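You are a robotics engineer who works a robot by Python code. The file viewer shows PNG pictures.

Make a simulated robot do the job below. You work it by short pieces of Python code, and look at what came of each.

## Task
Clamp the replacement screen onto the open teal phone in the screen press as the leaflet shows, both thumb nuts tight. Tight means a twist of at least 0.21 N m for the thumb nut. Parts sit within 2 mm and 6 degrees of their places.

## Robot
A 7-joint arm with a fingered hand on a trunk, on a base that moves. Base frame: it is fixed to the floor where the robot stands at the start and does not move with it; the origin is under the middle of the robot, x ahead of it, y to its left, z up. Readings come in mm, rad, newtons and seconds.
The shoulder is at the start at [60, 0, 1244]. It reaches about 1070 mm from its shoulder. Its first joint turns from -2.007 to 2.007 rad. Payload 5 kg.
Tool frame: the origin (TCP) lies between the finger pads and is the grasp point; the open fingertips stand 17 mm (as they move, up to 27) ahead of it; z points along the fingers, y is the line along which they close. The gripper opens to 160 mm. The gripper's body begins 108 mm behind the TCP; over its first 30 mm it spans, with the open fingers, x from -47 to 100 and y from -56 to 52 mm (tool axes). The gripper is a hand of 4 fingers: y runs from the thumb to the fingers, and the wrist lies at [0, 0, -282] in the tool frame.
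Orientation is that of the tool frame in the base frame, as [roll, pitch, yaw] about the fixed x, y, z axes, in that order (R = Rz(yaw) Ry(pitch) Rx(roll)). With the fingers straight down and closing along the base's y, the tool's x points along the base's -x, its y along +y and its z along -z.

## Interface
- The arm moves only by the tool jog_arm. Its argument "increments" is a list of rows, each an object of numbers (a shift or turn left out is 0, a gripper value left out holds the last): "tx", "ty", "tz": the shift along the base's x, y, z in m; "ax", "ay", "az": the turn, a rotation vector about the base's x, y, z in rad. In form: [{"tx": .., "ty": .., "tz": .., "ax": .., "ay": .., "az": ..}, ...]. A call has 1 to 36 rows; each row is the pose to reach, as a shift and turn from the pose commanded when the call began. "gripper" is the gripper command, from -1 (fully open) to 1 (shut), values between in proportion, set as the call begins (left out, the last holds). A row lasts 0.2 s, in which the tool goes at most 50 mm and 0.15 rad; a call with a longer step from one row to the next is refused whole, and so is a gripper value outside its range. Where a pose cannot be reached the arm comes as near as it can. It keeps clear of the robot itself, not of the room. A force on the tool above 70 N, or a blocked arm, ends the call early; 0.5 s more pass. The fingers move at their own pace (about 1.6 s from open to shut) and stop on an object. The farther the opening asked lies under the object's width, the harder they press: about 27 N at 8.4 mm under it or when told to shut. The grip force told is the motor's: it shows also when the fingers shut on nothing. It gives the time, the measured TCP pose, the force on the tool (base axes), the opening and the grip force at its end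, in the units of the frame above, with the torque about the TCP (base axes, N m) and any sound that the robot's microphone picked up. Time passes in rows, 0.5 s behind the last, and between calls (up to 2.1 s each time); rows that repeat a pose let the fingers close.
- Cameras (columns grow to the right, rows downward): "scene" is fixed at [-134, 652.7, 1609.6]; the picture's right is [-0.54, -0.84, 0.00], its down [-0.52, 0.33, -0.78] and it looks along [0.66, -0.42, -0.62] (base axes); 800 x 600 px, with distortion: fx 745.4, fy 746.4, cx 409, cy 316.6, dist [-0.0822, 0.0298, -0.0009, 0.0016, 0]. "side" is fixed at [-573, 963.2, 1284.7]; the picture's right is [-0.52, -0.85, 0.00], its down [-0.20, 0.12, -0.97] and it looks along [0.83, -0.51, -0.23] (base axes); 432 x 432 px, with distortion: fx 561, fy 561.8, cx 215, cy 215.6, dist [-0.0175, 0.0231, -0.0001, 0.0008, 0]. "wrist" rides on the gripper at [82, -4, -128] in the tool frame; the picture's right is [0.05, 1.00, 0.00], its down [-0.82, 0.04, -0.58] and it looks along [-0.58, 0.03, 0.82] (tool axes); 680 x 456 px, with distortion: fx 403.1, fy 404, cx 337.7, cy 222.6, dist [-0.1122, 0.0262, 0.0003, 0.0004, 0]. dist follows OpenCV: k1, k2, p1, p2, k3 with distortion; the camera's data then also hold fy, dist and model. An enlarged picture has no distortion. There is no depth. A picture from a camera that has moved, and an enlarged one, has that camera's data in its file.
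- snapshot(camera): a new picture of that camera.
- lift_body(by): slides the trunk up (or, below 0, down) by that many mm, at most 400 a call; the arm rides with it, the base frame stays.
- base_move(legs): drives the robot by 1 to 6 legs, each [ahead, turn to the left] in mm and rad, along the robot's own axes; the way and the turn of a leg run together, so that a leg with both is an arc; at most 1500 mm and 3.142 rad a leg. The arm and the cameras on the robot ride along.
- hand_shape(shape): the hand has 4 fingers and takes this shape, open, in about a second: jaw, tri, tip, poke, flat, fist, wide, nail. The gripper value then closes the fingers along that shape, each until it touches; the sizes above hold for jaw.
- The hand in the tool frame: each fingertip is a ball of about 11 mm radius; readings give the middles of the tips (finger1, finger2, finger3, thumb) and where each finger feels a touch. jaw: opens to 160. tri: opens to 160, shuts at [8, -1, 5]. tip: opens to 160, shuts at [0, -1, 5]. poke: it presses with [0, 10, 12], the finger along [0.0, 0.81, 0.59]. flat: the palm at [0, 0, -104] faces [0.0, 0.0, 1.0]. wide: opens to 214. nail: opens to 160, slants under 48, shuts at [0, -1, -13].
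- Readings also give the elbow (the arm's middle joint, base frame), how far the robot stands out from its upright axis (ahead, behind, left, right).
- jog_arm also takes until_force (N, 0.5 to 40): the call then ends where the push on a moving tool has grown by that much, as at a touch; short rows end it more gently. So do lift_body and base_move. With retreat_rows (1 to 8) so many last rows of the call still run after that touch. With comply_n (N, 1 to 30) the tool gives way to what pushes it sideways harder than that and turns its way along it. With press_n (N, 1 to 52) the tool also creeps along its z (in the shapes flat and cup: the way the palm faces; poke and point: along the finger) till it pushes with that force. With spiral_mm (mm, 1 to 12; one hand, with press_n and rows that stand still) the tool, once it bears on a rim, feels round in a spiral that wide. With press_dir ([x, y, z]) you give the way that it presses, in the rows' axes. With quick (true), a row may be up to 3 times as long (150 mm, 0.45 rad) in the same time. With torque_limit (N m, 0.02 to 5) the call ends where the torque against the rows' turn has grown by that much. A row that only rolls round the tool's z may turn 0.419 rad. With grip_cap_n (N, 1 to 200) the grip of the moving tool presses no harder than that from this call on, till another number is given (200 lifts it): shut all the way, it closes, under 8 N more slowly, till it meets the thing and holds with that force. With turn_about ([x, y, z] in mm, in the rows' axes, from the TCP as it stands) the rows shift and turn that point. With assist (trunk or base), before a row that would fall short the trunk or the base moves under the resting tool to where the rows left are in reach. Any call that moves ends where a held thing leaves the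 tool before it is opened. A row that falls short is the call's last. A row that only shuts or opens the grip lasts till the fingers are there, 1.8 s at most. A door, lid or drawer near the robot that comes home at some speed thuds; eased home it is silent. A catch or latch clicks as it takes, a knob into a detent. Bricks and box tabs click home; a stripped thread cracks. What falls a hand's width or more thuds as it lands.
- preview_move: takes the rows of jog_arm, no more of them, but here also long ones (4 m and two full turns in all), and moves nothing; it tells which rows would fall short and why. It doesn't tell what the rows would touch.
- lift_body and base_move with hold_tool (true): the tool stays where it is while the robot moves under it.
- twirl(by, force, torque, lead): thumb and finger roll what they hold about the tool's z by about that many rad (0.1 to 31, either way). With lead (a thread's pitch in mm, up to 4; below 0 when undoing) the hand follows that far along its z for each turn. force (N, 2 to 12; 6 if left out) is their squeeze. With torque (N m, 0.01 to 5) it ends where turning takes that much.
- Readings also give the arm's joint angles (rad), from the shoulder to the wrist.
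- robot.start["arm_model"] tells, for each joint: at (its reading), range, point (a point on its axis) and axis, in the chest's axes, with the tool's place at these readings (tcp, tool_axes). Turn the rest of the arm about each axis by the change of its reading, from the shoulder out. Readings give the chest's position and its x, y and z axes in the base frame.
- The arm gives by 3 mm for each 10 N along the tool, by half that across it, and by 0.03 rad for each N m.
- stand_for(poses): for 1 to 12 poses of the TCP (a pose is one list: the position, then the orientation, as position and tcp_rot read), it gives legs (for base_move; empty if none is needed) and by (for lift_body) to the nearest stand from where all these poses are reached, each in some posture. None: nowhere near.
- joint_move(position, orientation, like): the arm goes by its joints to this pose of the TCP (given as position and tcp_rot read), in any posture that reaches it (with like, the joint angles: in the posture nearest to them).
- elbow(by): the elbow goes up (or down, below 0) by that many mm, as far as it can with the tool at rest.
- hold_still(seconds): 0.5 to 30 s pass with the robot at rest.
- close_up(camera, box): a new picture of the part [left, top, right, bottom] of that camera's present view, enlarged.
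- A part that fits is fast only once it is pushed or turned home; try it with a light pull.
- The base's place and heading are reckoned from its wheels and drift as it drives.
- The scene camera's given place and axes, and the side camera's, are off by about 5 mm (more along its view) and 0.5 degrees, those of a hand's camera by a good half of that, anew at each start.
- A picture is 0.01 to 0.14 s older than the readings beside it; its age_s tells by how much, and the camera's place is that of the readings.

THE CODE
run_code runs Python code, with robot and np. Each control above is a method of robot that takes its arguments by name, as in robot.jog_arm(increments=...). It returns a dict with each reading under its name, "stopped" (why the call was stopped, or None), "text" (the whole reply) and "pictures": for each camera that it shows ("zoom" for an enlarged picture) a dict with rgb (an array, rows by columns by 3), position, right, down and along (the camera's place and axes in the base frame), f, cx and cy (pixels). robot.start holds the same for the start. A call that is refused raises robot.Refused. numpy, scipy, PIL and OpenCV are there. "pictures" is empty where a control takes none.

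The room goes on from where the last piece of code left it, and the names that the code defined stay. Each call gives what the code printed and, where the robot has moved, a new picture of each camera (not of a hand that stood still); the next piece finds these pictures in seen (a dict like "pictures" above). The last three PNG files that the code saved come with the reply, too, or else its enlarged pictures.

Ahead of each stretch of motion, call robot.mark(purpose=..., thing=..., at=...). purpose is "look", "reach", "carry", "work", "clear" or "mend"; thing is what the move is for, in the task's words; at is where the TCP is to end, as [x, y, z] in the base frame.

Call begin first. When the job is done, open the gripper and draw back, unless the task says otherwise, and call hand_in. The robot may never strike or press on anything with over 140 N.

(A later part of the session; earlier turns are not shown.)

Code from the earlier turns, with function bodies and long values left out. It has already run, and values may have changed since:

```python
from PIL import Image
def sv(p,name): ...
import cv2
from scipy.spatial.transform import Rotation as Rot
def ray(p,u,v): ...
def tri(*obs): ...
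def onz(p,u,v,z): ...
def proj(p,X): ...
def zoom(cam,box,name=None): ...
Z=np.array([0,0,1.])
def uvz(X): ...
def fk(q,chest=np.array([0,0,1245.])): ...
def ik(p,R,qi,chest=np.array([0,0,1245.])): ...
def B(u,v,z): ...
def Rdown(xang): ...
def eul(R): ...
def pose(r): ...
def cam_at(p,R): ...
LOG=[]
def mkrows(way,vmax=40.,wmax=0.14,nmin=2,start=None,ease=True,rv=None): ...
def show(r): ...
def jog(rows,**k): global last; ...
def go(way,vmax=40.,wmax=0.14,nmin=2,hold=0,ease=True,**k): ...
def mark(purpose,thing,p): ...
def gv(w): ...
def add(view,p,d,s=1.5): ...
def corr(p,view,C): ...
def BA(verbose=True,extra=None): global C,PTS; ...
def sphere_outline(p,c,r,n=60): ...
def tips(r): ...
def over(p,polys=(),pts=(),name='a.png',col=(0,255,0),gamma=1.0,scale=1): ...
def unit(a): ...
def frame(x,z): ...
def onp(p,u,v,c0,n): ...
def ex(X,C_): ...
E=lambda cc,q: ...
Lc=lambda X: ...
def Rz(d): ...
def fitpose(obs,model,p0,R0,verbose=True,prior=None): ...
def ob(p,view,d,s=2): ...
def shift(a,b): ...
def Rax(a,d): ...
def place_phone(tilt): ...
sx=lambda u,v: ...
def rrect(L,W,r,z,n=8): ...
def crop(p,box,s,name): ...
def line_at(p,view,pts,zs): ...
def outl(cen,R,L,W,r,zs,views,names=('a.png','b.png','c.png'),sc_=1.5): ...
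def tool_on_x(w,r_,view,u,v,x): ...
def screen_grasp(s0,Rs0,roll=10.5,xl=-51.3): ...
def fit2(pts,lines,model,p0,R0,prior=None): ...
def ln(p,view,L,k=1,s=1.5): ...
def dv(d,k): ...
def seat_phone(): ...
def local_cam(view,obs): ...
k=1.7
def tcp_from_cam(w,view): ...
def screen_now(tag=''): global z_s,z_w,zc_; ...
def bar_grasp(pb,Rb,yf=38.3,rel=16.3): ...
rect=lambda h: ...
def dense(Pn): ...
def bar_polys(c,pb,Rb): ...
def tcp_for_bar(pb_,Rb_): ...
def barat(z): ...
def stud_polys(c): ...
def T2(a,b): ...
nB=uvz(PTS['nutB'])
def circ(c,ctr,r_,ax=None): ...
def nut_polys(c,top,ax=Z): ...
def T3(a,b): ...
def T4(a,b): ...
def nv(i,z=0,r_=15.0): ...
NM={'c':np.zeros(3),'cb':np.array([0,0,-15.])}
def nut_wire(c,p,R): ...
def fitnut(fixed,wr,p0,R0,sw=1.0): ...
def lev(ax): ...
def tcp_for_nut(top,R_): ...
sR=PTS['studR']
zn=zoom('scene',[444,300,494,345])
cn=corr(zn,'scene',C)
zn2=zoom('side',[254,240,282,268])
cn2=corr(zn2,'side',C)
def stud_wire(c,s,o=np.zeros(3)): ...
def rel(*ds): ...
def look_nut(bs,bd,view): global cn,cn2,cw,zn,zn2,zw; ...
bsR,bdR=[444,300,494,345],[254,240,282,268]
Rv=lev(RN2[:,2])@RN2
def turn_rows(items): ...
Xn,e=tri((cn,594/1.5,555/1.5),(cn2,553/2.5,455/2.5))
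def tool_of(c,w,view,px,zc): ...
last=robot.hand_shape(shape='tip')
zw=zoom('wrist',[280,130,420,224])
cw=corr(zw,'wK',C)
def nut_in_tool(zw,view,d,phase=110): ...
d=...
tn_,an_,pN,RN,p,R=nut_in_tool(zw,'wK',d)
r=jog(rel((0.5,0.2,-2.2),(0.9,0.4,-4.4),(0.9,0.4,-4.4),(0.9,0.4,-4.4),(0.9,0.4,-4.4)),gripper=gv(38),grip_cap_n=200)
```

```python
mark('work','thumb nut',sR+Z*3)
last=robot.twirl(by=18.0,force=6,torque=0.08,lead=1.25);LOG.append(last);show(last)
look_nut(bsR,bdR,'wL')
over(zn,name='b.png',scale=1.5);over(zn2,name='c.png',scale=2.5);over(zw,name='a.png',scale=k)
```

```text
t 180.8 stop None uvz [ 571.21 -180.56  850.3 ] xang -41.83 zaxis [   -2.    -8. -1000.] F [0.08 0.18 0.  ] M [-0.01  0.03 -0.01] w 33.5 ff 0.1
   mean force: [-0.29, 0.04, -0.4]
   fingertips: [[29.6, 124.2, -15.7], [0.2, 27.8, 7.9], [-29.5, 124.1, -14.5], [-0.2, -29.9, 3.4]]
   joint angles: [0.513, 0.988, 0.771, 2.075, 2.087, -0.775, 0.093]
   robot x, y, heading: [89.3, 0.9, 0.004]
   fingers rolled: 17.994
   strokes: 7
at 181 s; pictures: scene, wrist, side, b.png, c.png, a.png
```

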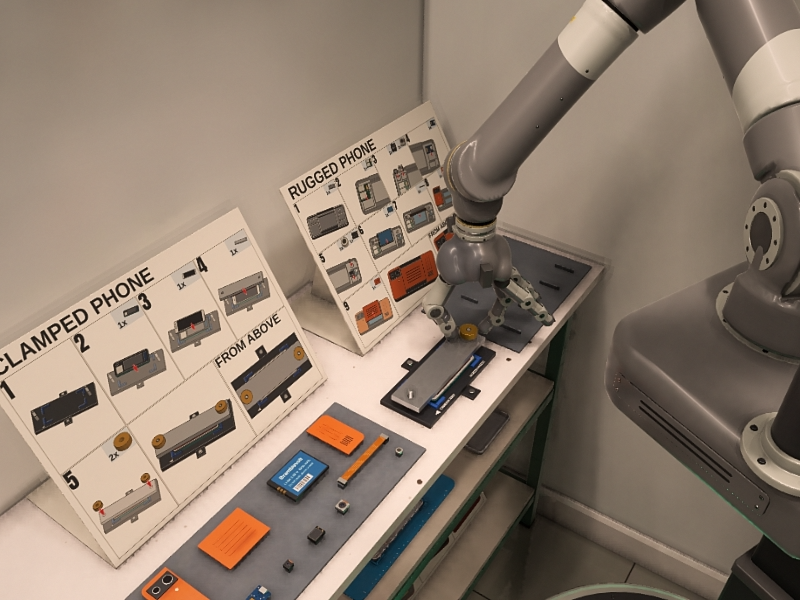

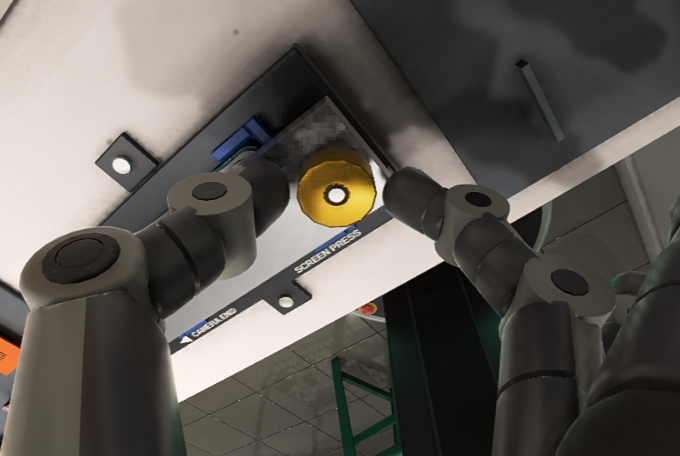

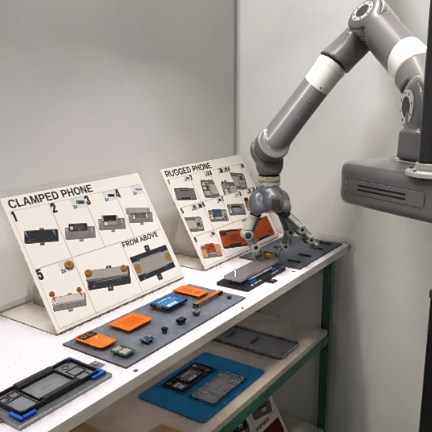

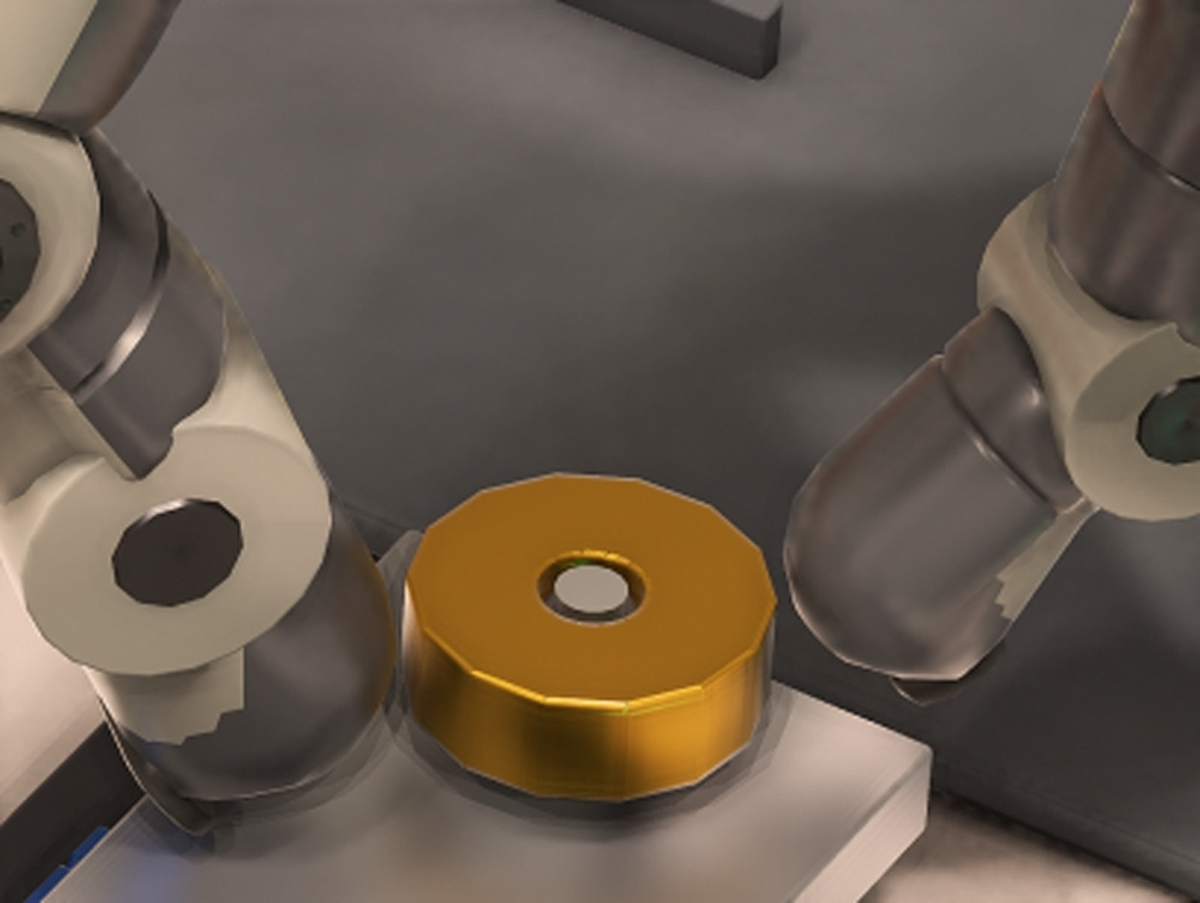

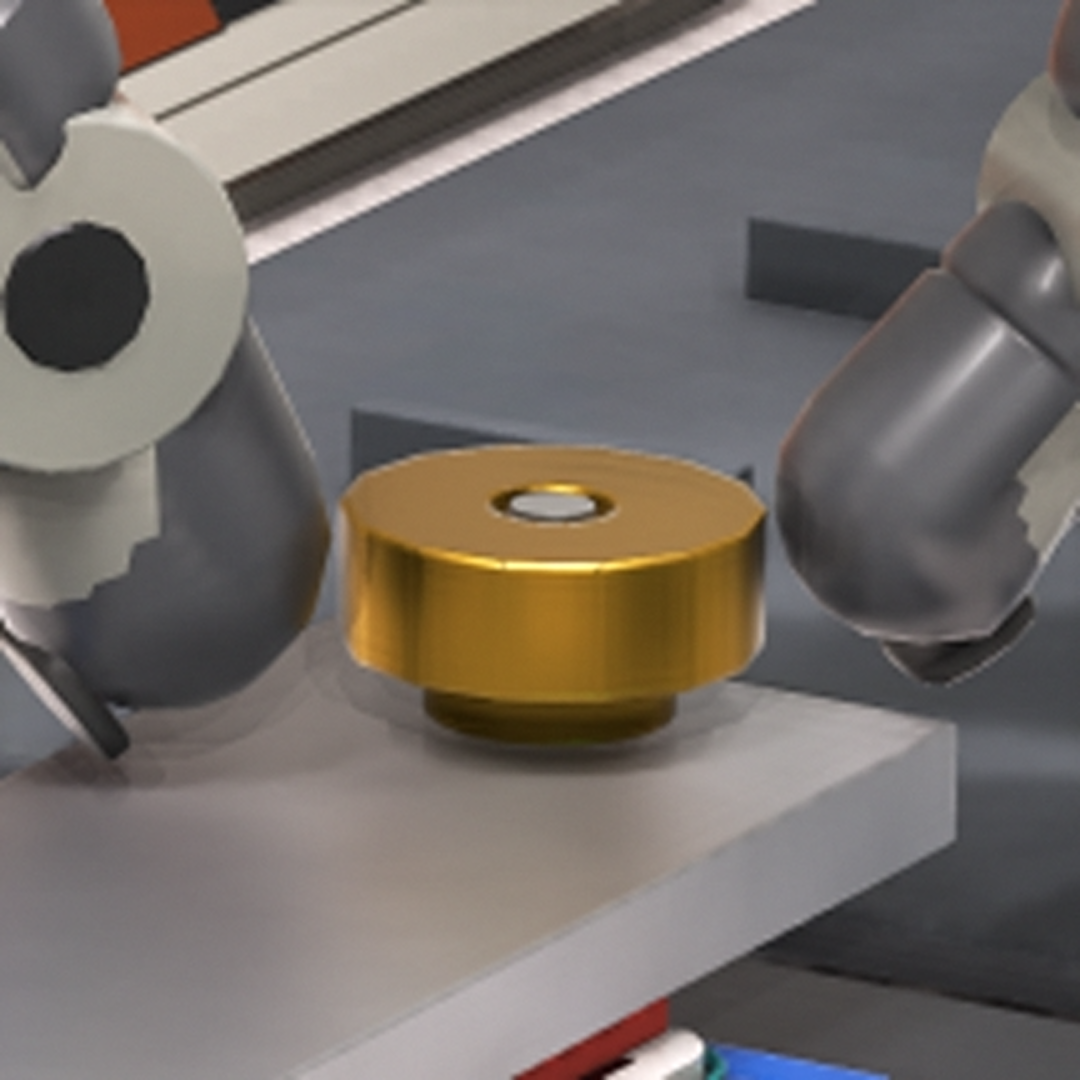

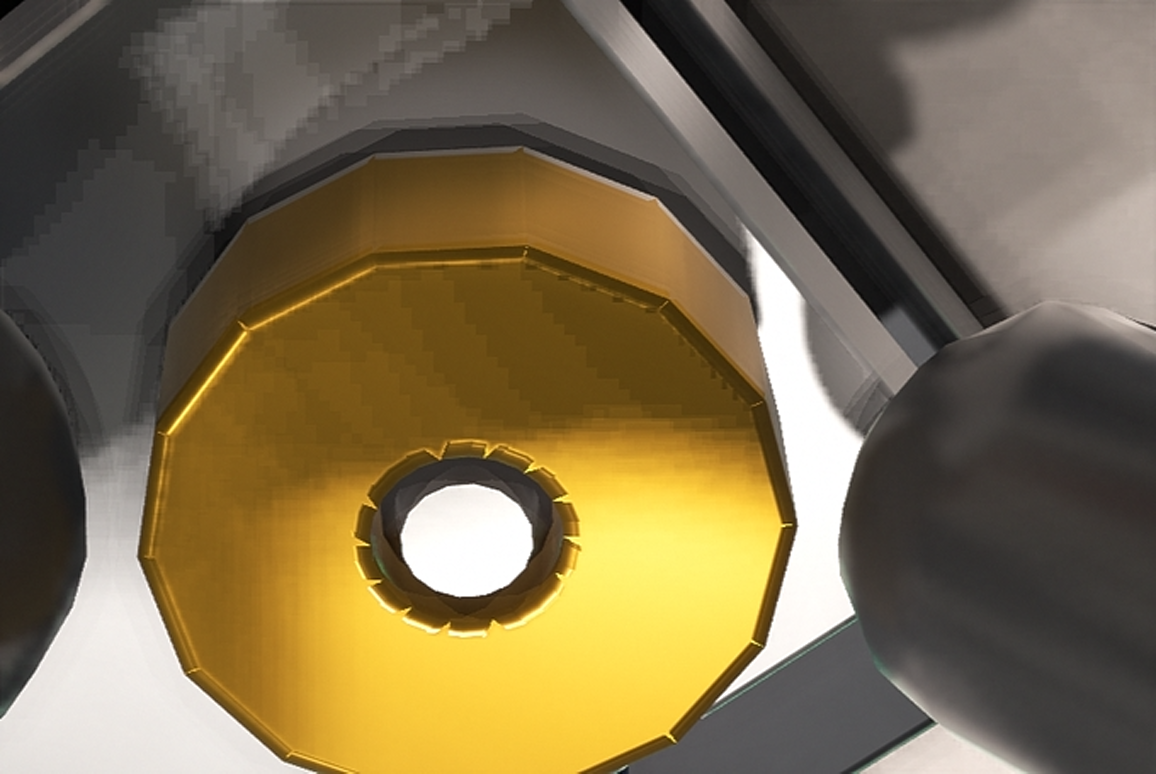

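```python
zbar0=zoom('side',[222,238,282,298])
last=robot.twirl(by=6.0,force=6,torque=0.08,lead=0.4);LOG.append(last);show(last)
look_nut(bsR,bdR,'wL')
over(zn2,name='c.png',scale=2.5)
zbar1=zoom('side',[222,238,282,298])
Image.fromarray(np.hstack([cv2.resize(z_['rgb'],None,fx=1.7,fy=1.7,interpolation=cv2.INTER_CUBIC) for z_ in(zbar0,zbar1)])).save('b.png')
```

```text
t 200.2 stop None uvz [ 572.08 -180.07  849.3 ] xang 154.06 zaxis [   -2.    -3. -1000.] F [-0.29  0.57 -0.2 ] M [ 0.01 -0.01  0.01] w 34.1 ff 0.1
   mean force: [0.0, -0.08, 0.01]
   fingertips: [[30.3, 125.6, -14.8], [0.2, 27.8, 7.9], [-29.5, 124.1, -14.5], [-0.2, -29.9, 3.4]]
   joint angles: [-0.009, 0.78, 0.166, 2.073, 2.841, -0.367, 2.196]
   robot x, y, heading: [89.3, 0.9, 0.004]
   fingers rolled: 6.004
   strokes: 3
at 200 s; pictures: scene, wrist, side, c.png, b.png
```

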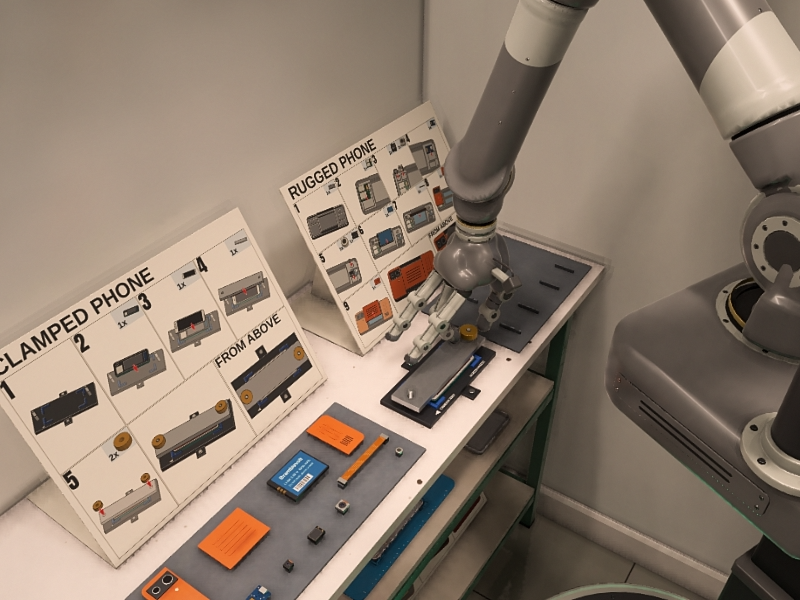

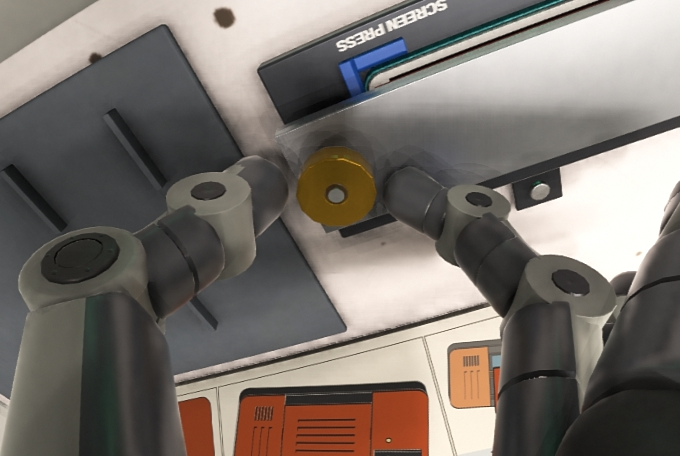

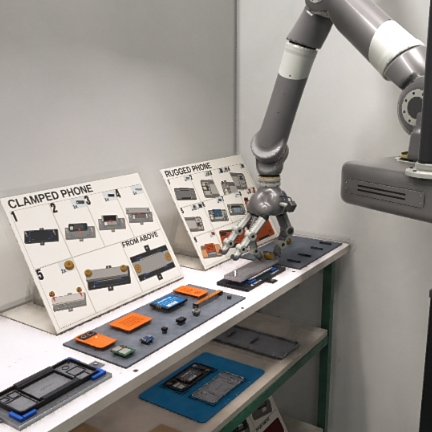

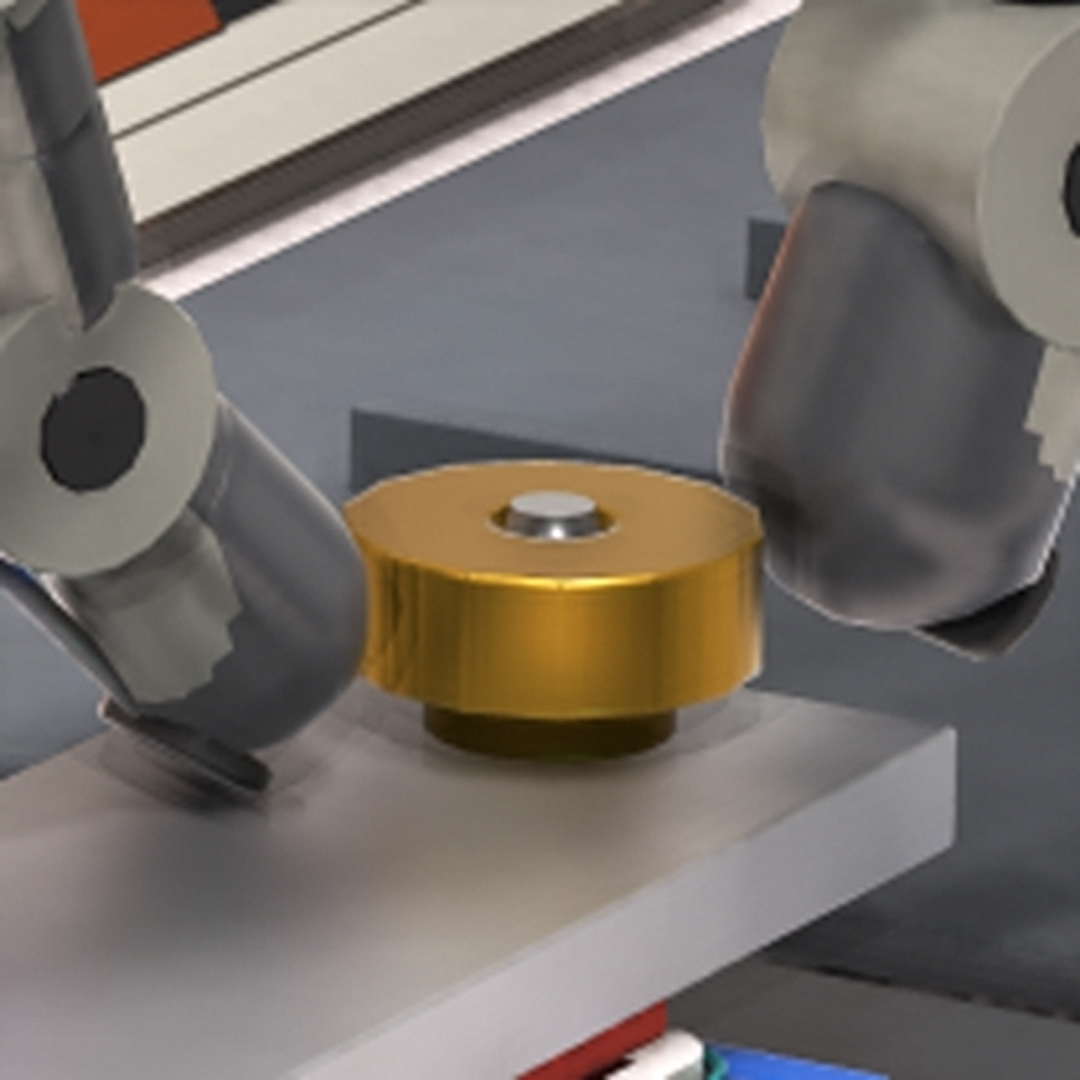

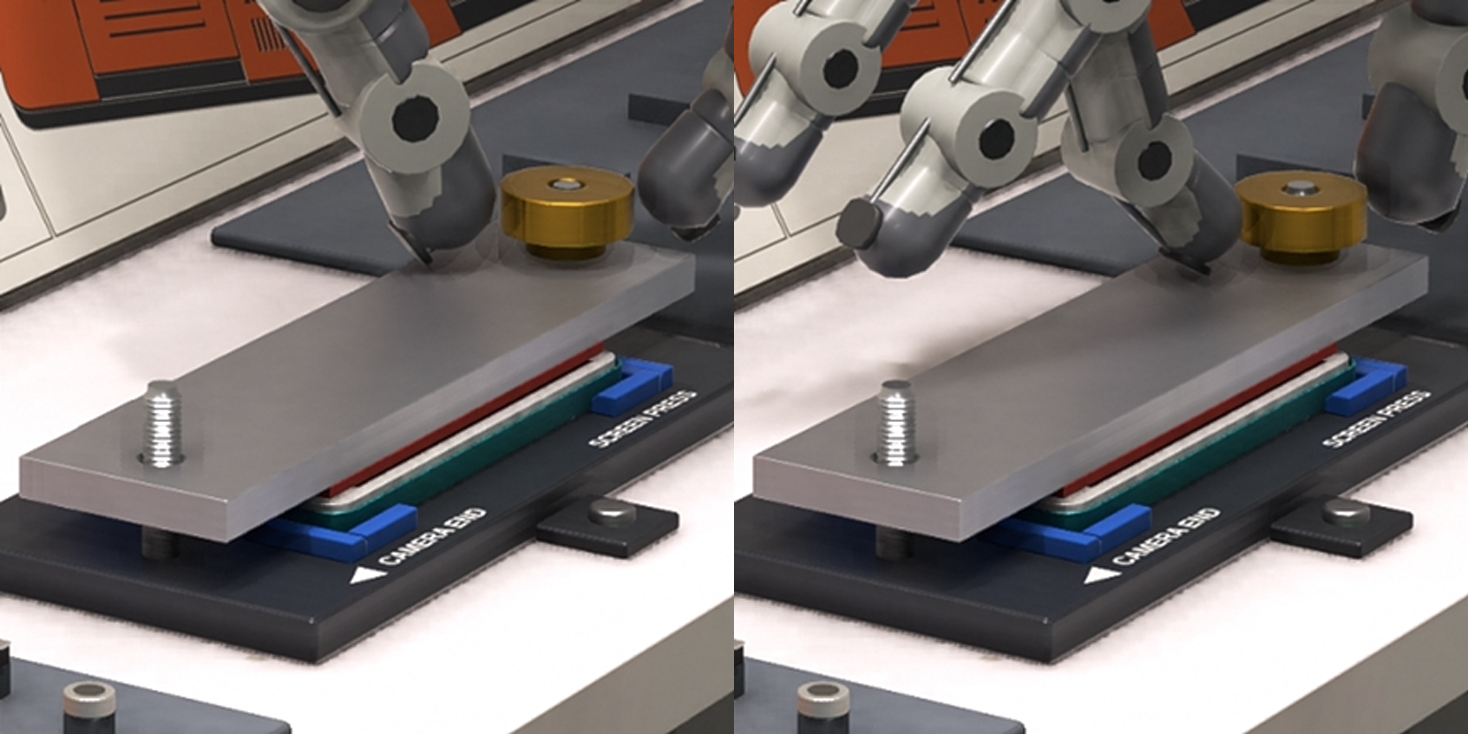

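```python
def shift(a,b,box):
    x0,y0,x1,y1=box
    A=a['rgb'][y0:y1,x0:x1].astype(np.float32).mean(2);B_=b['rgb'][y0:y1,x0:x1].astype(np.float32).mean(2)
    W=np.eye(2,3,dtype=np.float32)
    cc,W=cv2.findTransformECC(A,B_,W,cv2.MOTION_TRANSLATION,(3,200,1e-6),None,3);return round(cc,3),W[:,2].round(2)
for nm,bx in(('left near corner',(110,280,160,328)),('left far corner',(2,258,40,300)),('right corner',(392,152,420,180)),('plate',(165,350,215,400)),('phone R',(345,200,375,228)),('phone L',(175,285,215,315))):
    print(nm,shift(zbar0,zbar1,bx))
p,R=pose(last)
R180=Rdown(180)
pB=PTS['nutB'].copy()
def Rmix(Ra,Rb_,f): return Rot.from_rotvec(f*Rot.from_matrix(Rb_@Ra.T).as_rotvec()).as_matrix()@Ra
way=[(p+Z*22,R),(B(580,-215,884),Rmix(R,R180,0.2)),(B(632,-400,878),R180),(B(nB[0],nB[1],858),R180),(B(nB[0],nB[1],846),R180)]
rows=mkrows(way,34,0.1,2);print(len(rows),robot.preview_move(increments=rows)['text'])
```

```text
left near corner (0.988, array([-0.25, -0.33], dtype=float32))
left far corner (0.985, array([-0.16, -0.21], dtype=float32))
right corner (0.872, array([-0.24,  1.49], dtype=float32))
plate (0.999, array([0.15, 0.03], dtype=float32))
phone R (0.981, array([-0.33,  0.31], dtype=float32))
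phone L (0.995, array([-0.25, -0.01], dtype=float32))
11 every row is in reach
fingertips at the last pose, as now bent (base frame): [[678.0, -23.0, 861.0], [745.0, -99.0, 839.0], [733.0, 1.0, 860.0], [769.0, -152.0, 843.0]]
at 200 s; pictures: scene, wrist, side
```

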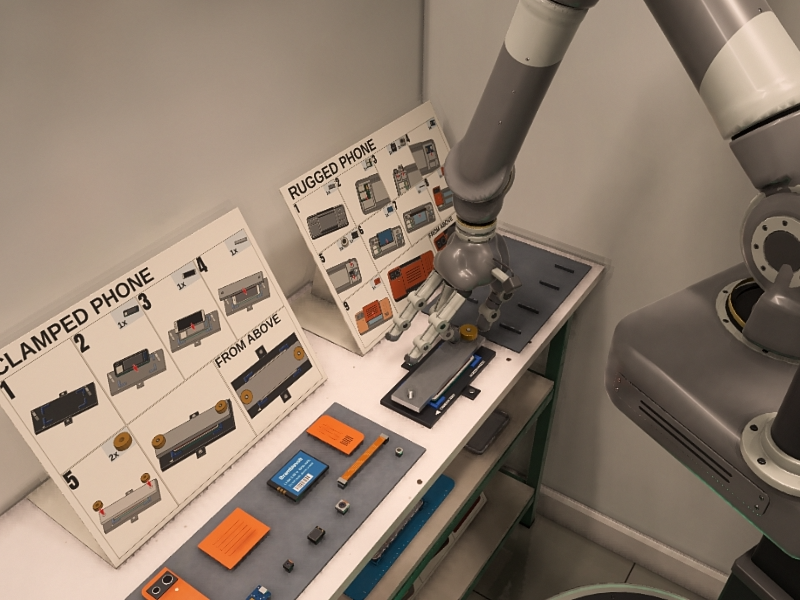

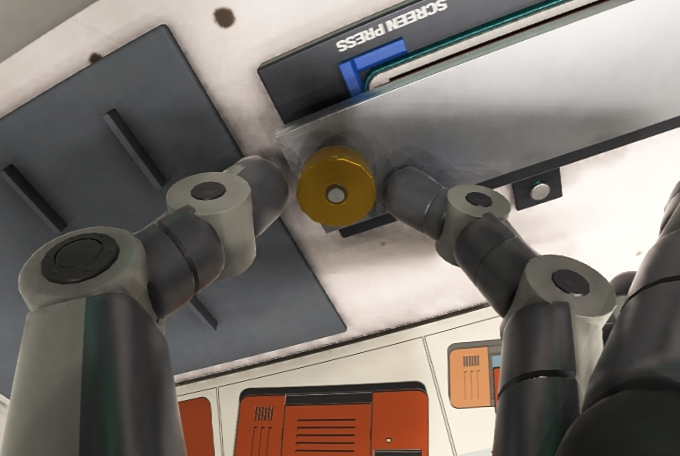

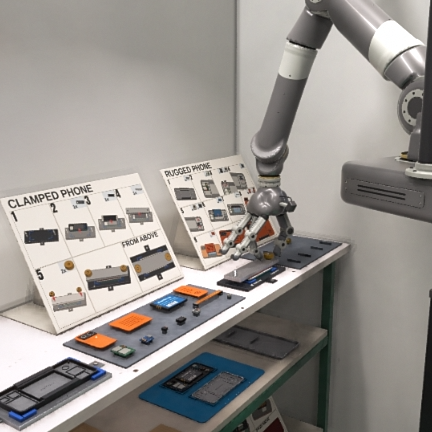

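```python
p,R=pose(last)
way=[(p+Z*27,R),(B(580,-215,888),Rmix(R,R180,0.2)),(B(632,-400,878),R180),(B(nB[0],nB[1],858),R180),(B(nB[0],nB[1],840),R180)]
mark('reach','second thumb nut',B(nB[0],nB[1],825))
r=go(way,vmax=32,wmax=0.1,gripper=gv(42),hold=1)
print(np.round([uvz(t_) for t_ in tips(r)],1))
bsB,bdB=[478,232,528,277],[272,226,300,254]
look_nut(bsB,bdB,'wM')
zw=zoom('wrist',[270,110,410,204]);over(zw,name='a.png',scale=k)
over(zn,name='b.png',scale=1.5);over(zn2,name='c.png',scale=2.5)
```

```text
t 203.1 stop None uvz [ 637.94 -426.18  839.7 ] xang 179.86 zaxis [   -0.    -3. -1000.] F [ 0.2  -0.53 -1.2 ] M [ 0.02 -0.04  0.04] w 40.4 ff 0.0
   fingertips: [[30.3, 125.6, -14.8], [0.3, 30.2, 6.9], [-30.0, 123.9, -15.3], [-0.1, -34.2, 4.3]]
   joint angles: [0.625, 1.152, 0.634, 1.473, 2.536, -0.937, 1.735]
   joints allow a turn about the tool's z of: [1.396, -5.236]
   robot x, y, heading: [89.3, 0.9, 0.004]
[[ 608.  -300.5  854.2]
 [ 637.7 -396.   832.7]
 [ 668.3 -302.3  854.7]
 [ 638.  -460.4  835.5]]
at 203 s; pictures: scene, wrist, side, a.png, b.png, c.png
```

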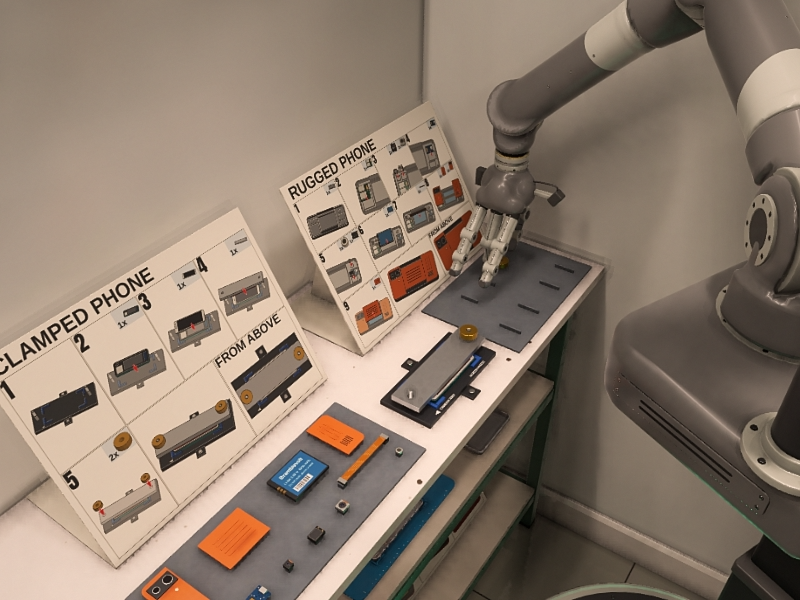

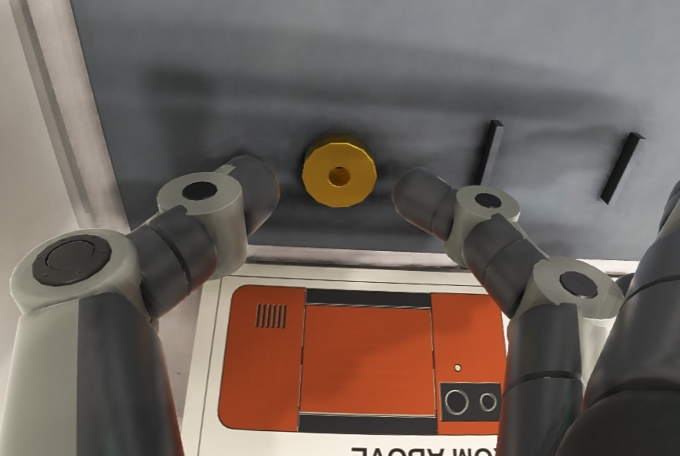

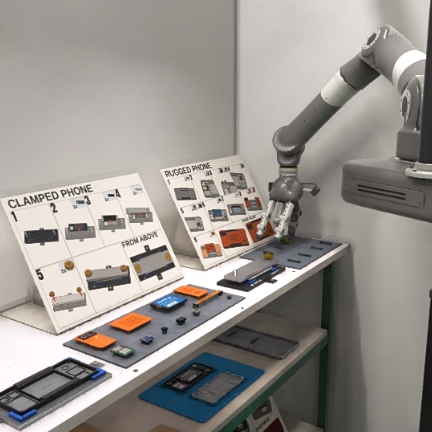

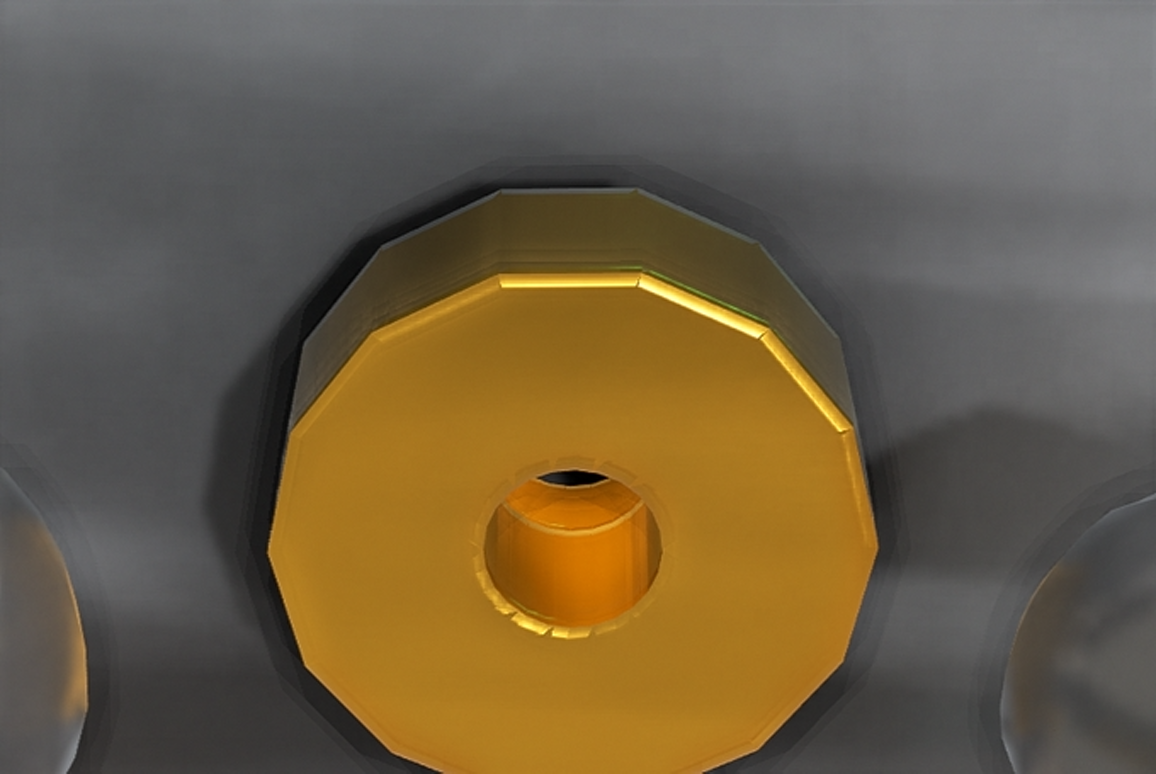

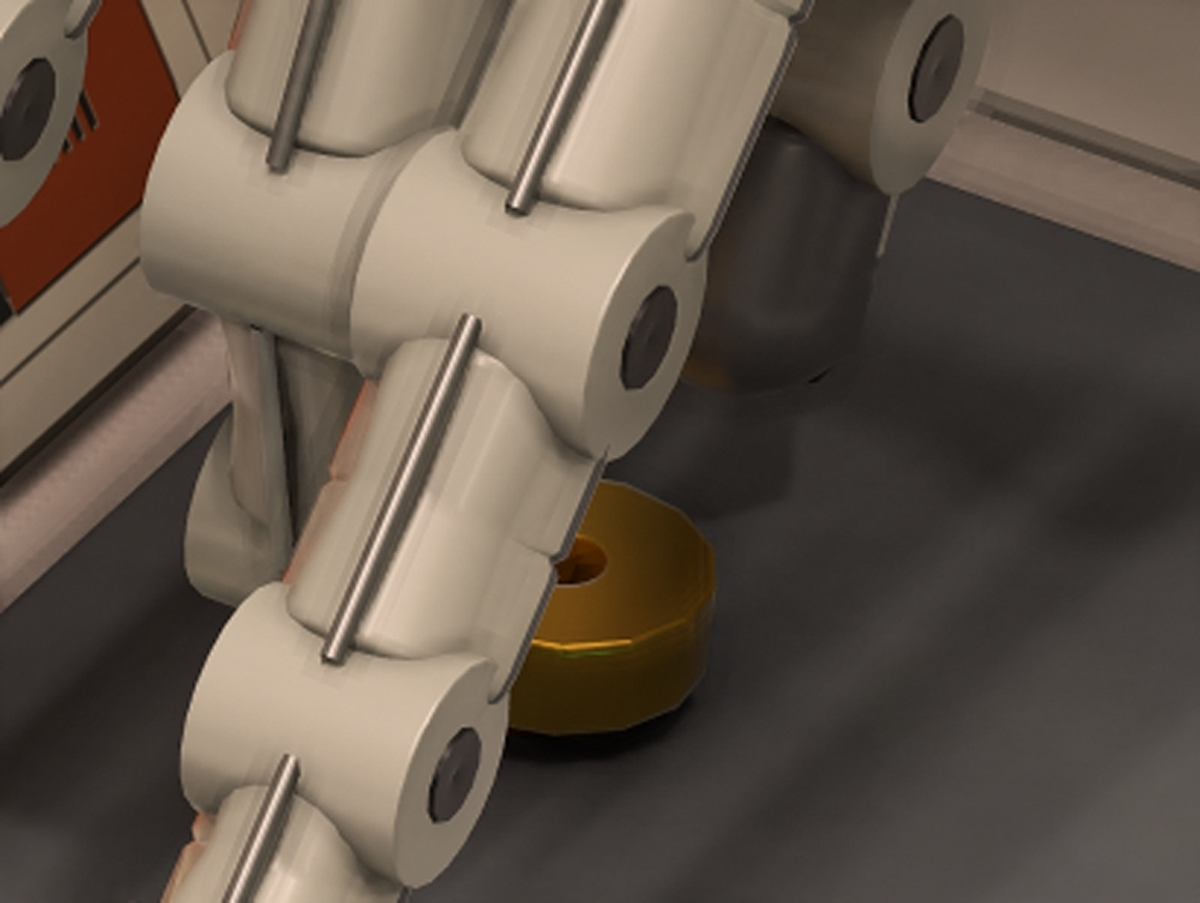

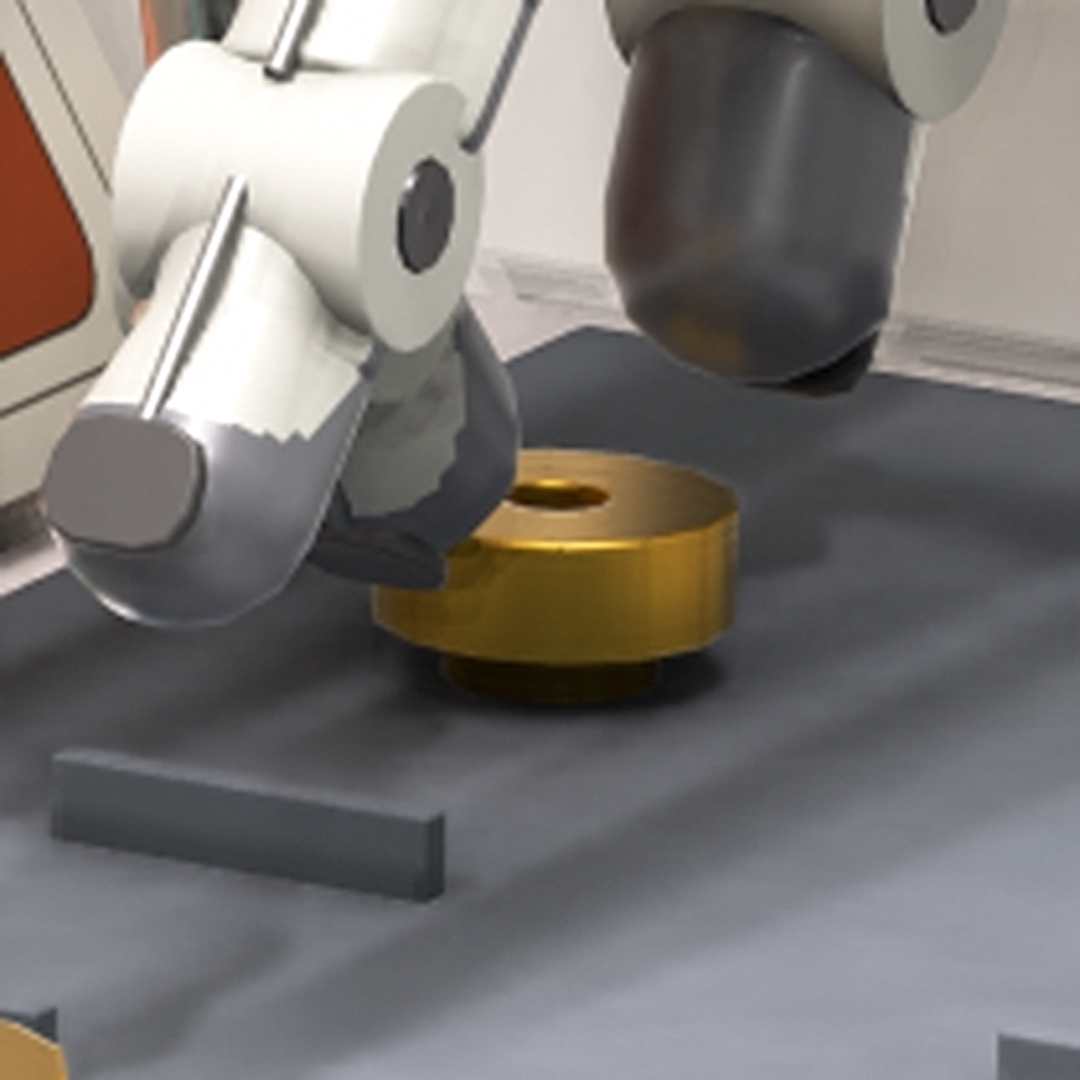

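```python
d={'v0':(499,272),'v1':(642,270),'v2':(768,329),'v3':(851,428),'v4':(877,547),'v5':(843,662),'v6':(756,751),'v9':(392,754),'v10':(305,667),'v11':(268,552),'v12':(290,433),'v13':(372,332),'b0':(500,189),'b1':(637,188),'b2':(758,241),'b13':(382,245),'c':(573,548)}
tn_,an_,pN,RN,p,R=nut_in_tool(zw,'wM',d,phase=103)
print(tn_,an_*1000,uvz(pN),uvz(RN[:,2]*1000),uvz(p))
```

```text
res [-0.4  0.2 -0.1  0.4  0.6 -0.7  1.1 -0.6  0.5 -0.4 -0.1 -0.7  0.4 -0.9 -0.3 -0.8 -0.4 -0.7 -0.6 -0.2 -0.4 -0.4 -0.4 -0.4  0.3  0.8  0.3  0.7  0.6
  1.2 -0.8  1.  -0.3  1.5]
[-0.35  1.57 17.35] [   -5.39    -0.29 -1000.  ] [ 638.85 -423.41  821.93] [  4.07   4.7  999.98] [ 638.47 -424.9   839.29]
at 203 s; pictures: none, as the robot has not moved
```

```python
r=jog(rel((0.2,1.2,-3),(0.35,2.0,-7),(0.35,2.0,-10.3),(0.35,2.0,-12.0),(0.35,2.0,-12.7)),until_force=2.0)
print(np.round([uvz(t_) for t_ in tips(r)],1))
look_nut(bsB,bdB,'wM');over(zw,name='a.png',scale=k);over(zn2,name='c.png',scale=2.5)
```

```text
t 204.4 stop None uvz [ 639.46 -423.79  826.4 ] xang 179.86 zaxis [   -0.    -5. -1000.] F [0.17 0.14 0.9 ] M [-0.02  0.04  0.02] w 40.4 ff 0.1
   fingertips: [[30.3, 125.6, -14.8], [0.3, 30.2, 6.9], [-30.0, 123.9, -15.3], [-0.1, -34.2, 4.3]]
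   joint angles: [0.614, 1.171, 0.623, 1.466, 2.522, -0.92, 1.738]
   joints allow a turn about the tool's z of: [1.396, -5.236]
   robot x, y, heading: [89.3, 0.9, 0.004]
[[ 609.5 -298.   840.6]
 [ 639.2 -393.6  819.4]
 [ 669.8 -299.9  841.1]
 [ 639.5 -458.   822.3]]
at 204 s; pictures: scene, wrist, side, a.png, c.png
```

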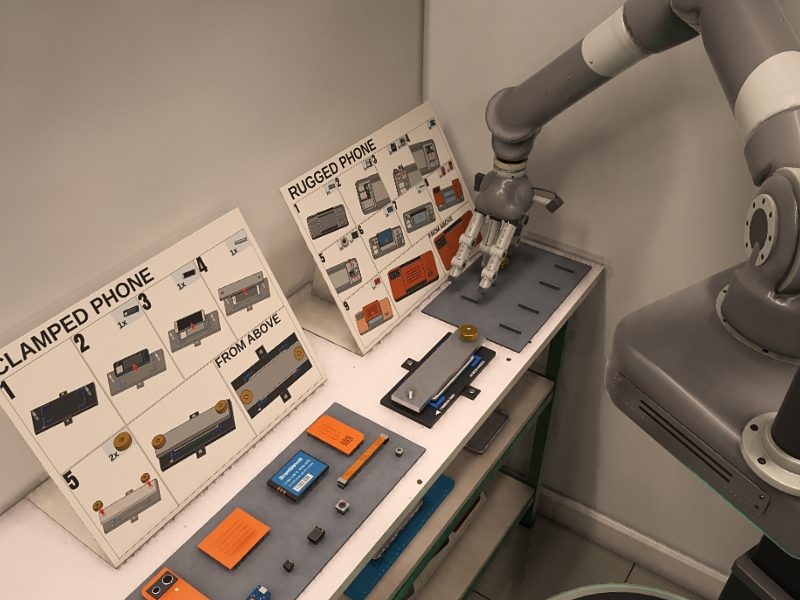

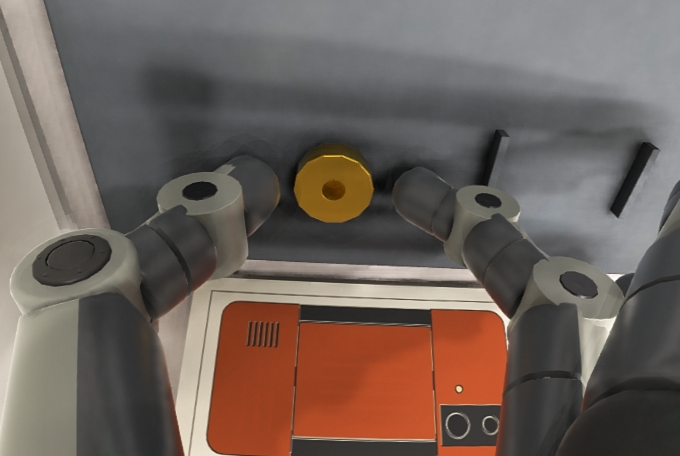

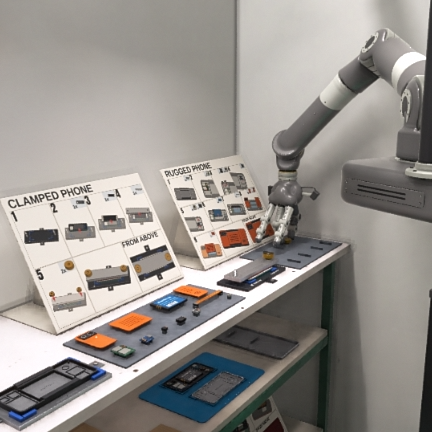

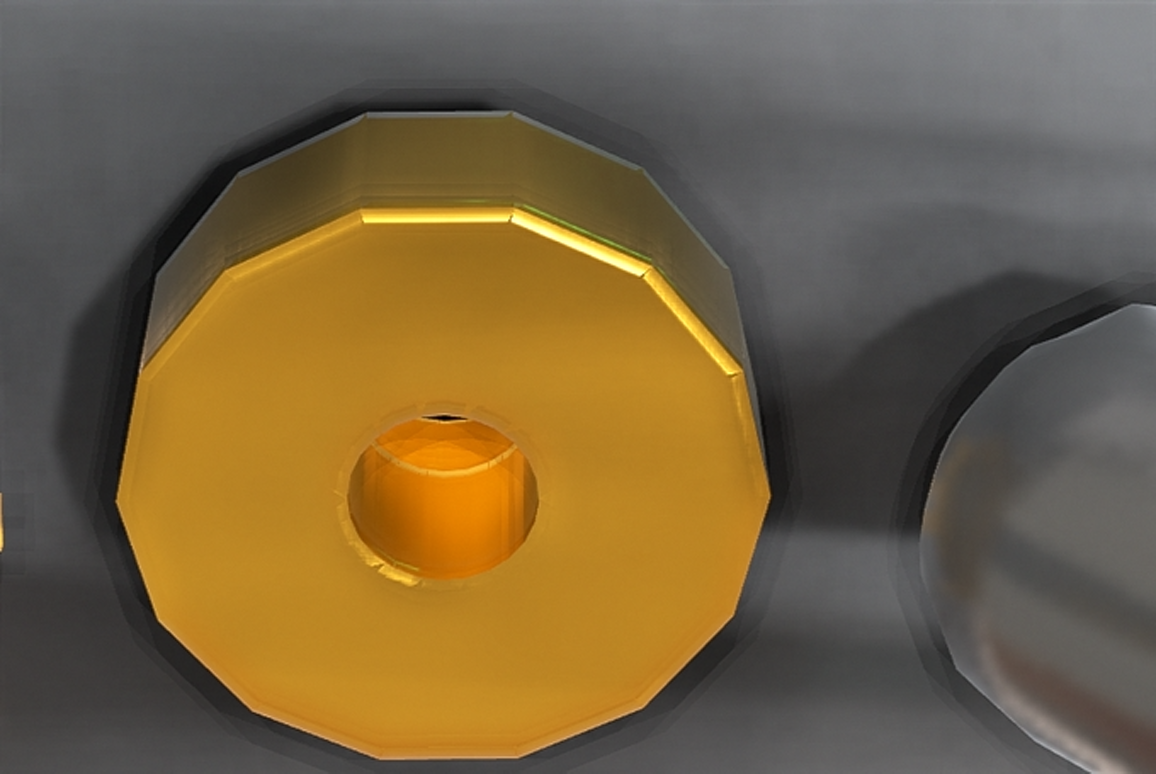

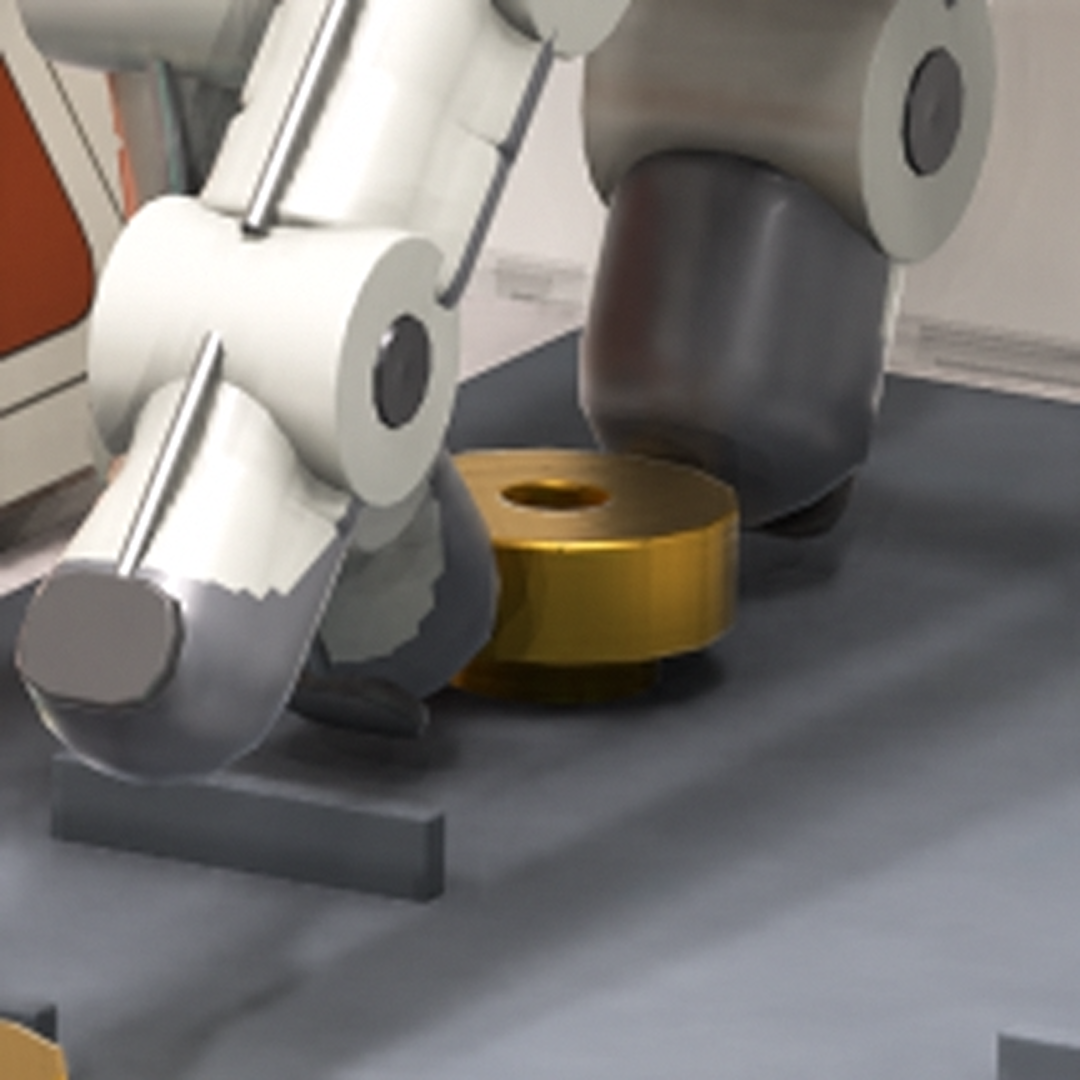

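```python
r=jog(rel(*[(0,0,-1.2)]*6),gripper=1.0,grip_cap_n=7)
print(np.round([uvz(t_) for t_ in tips(r)],1))
look_nut(bsB,bdB,'wM');over(zw,name='a.png',scale=k);over(zn2,name='c.png',scale=2.5)
```

```text
t 206.1 stop None uvz [ 638.63 -423.2   825.7 ] xang 179.86 zaxis [    2.    -5. -1000.] F [-0.27  0.12 -0.1 ] M [ 0.01 -0.01  0.02] w 24.0 ff 7.0
   mean force: [-0.05, -0.2, 0.22]
   fingertips: [[30.1, 108.3, -1.6], [-0.4, 22.6, 6.4], [-29.7, 108.6, -3.7], [0.4, -24.2, 4.3]]
   touch: [-, [0.9, 14.1, 5.5], -, [-0.5, -14.2, 6.2]]
   joint angles: [0.613, 1.173, 0.621, 1.464, 2.52, -0.918, 1.738]
   joints allow a turn about the tool's z of: [1.396, -5.236]
   robot x, y, heading: [89.3, 0.9, 0.004]
[[ 608.8 -314.8  826.7]
 [ 639.1 -400.6  819.2]
 [ 668.6 -314.7  829. ]
 [ 638.2 -447.4  821.5]]
at 206 s; pictures: scene, wrist, side, a.png, c.png
```

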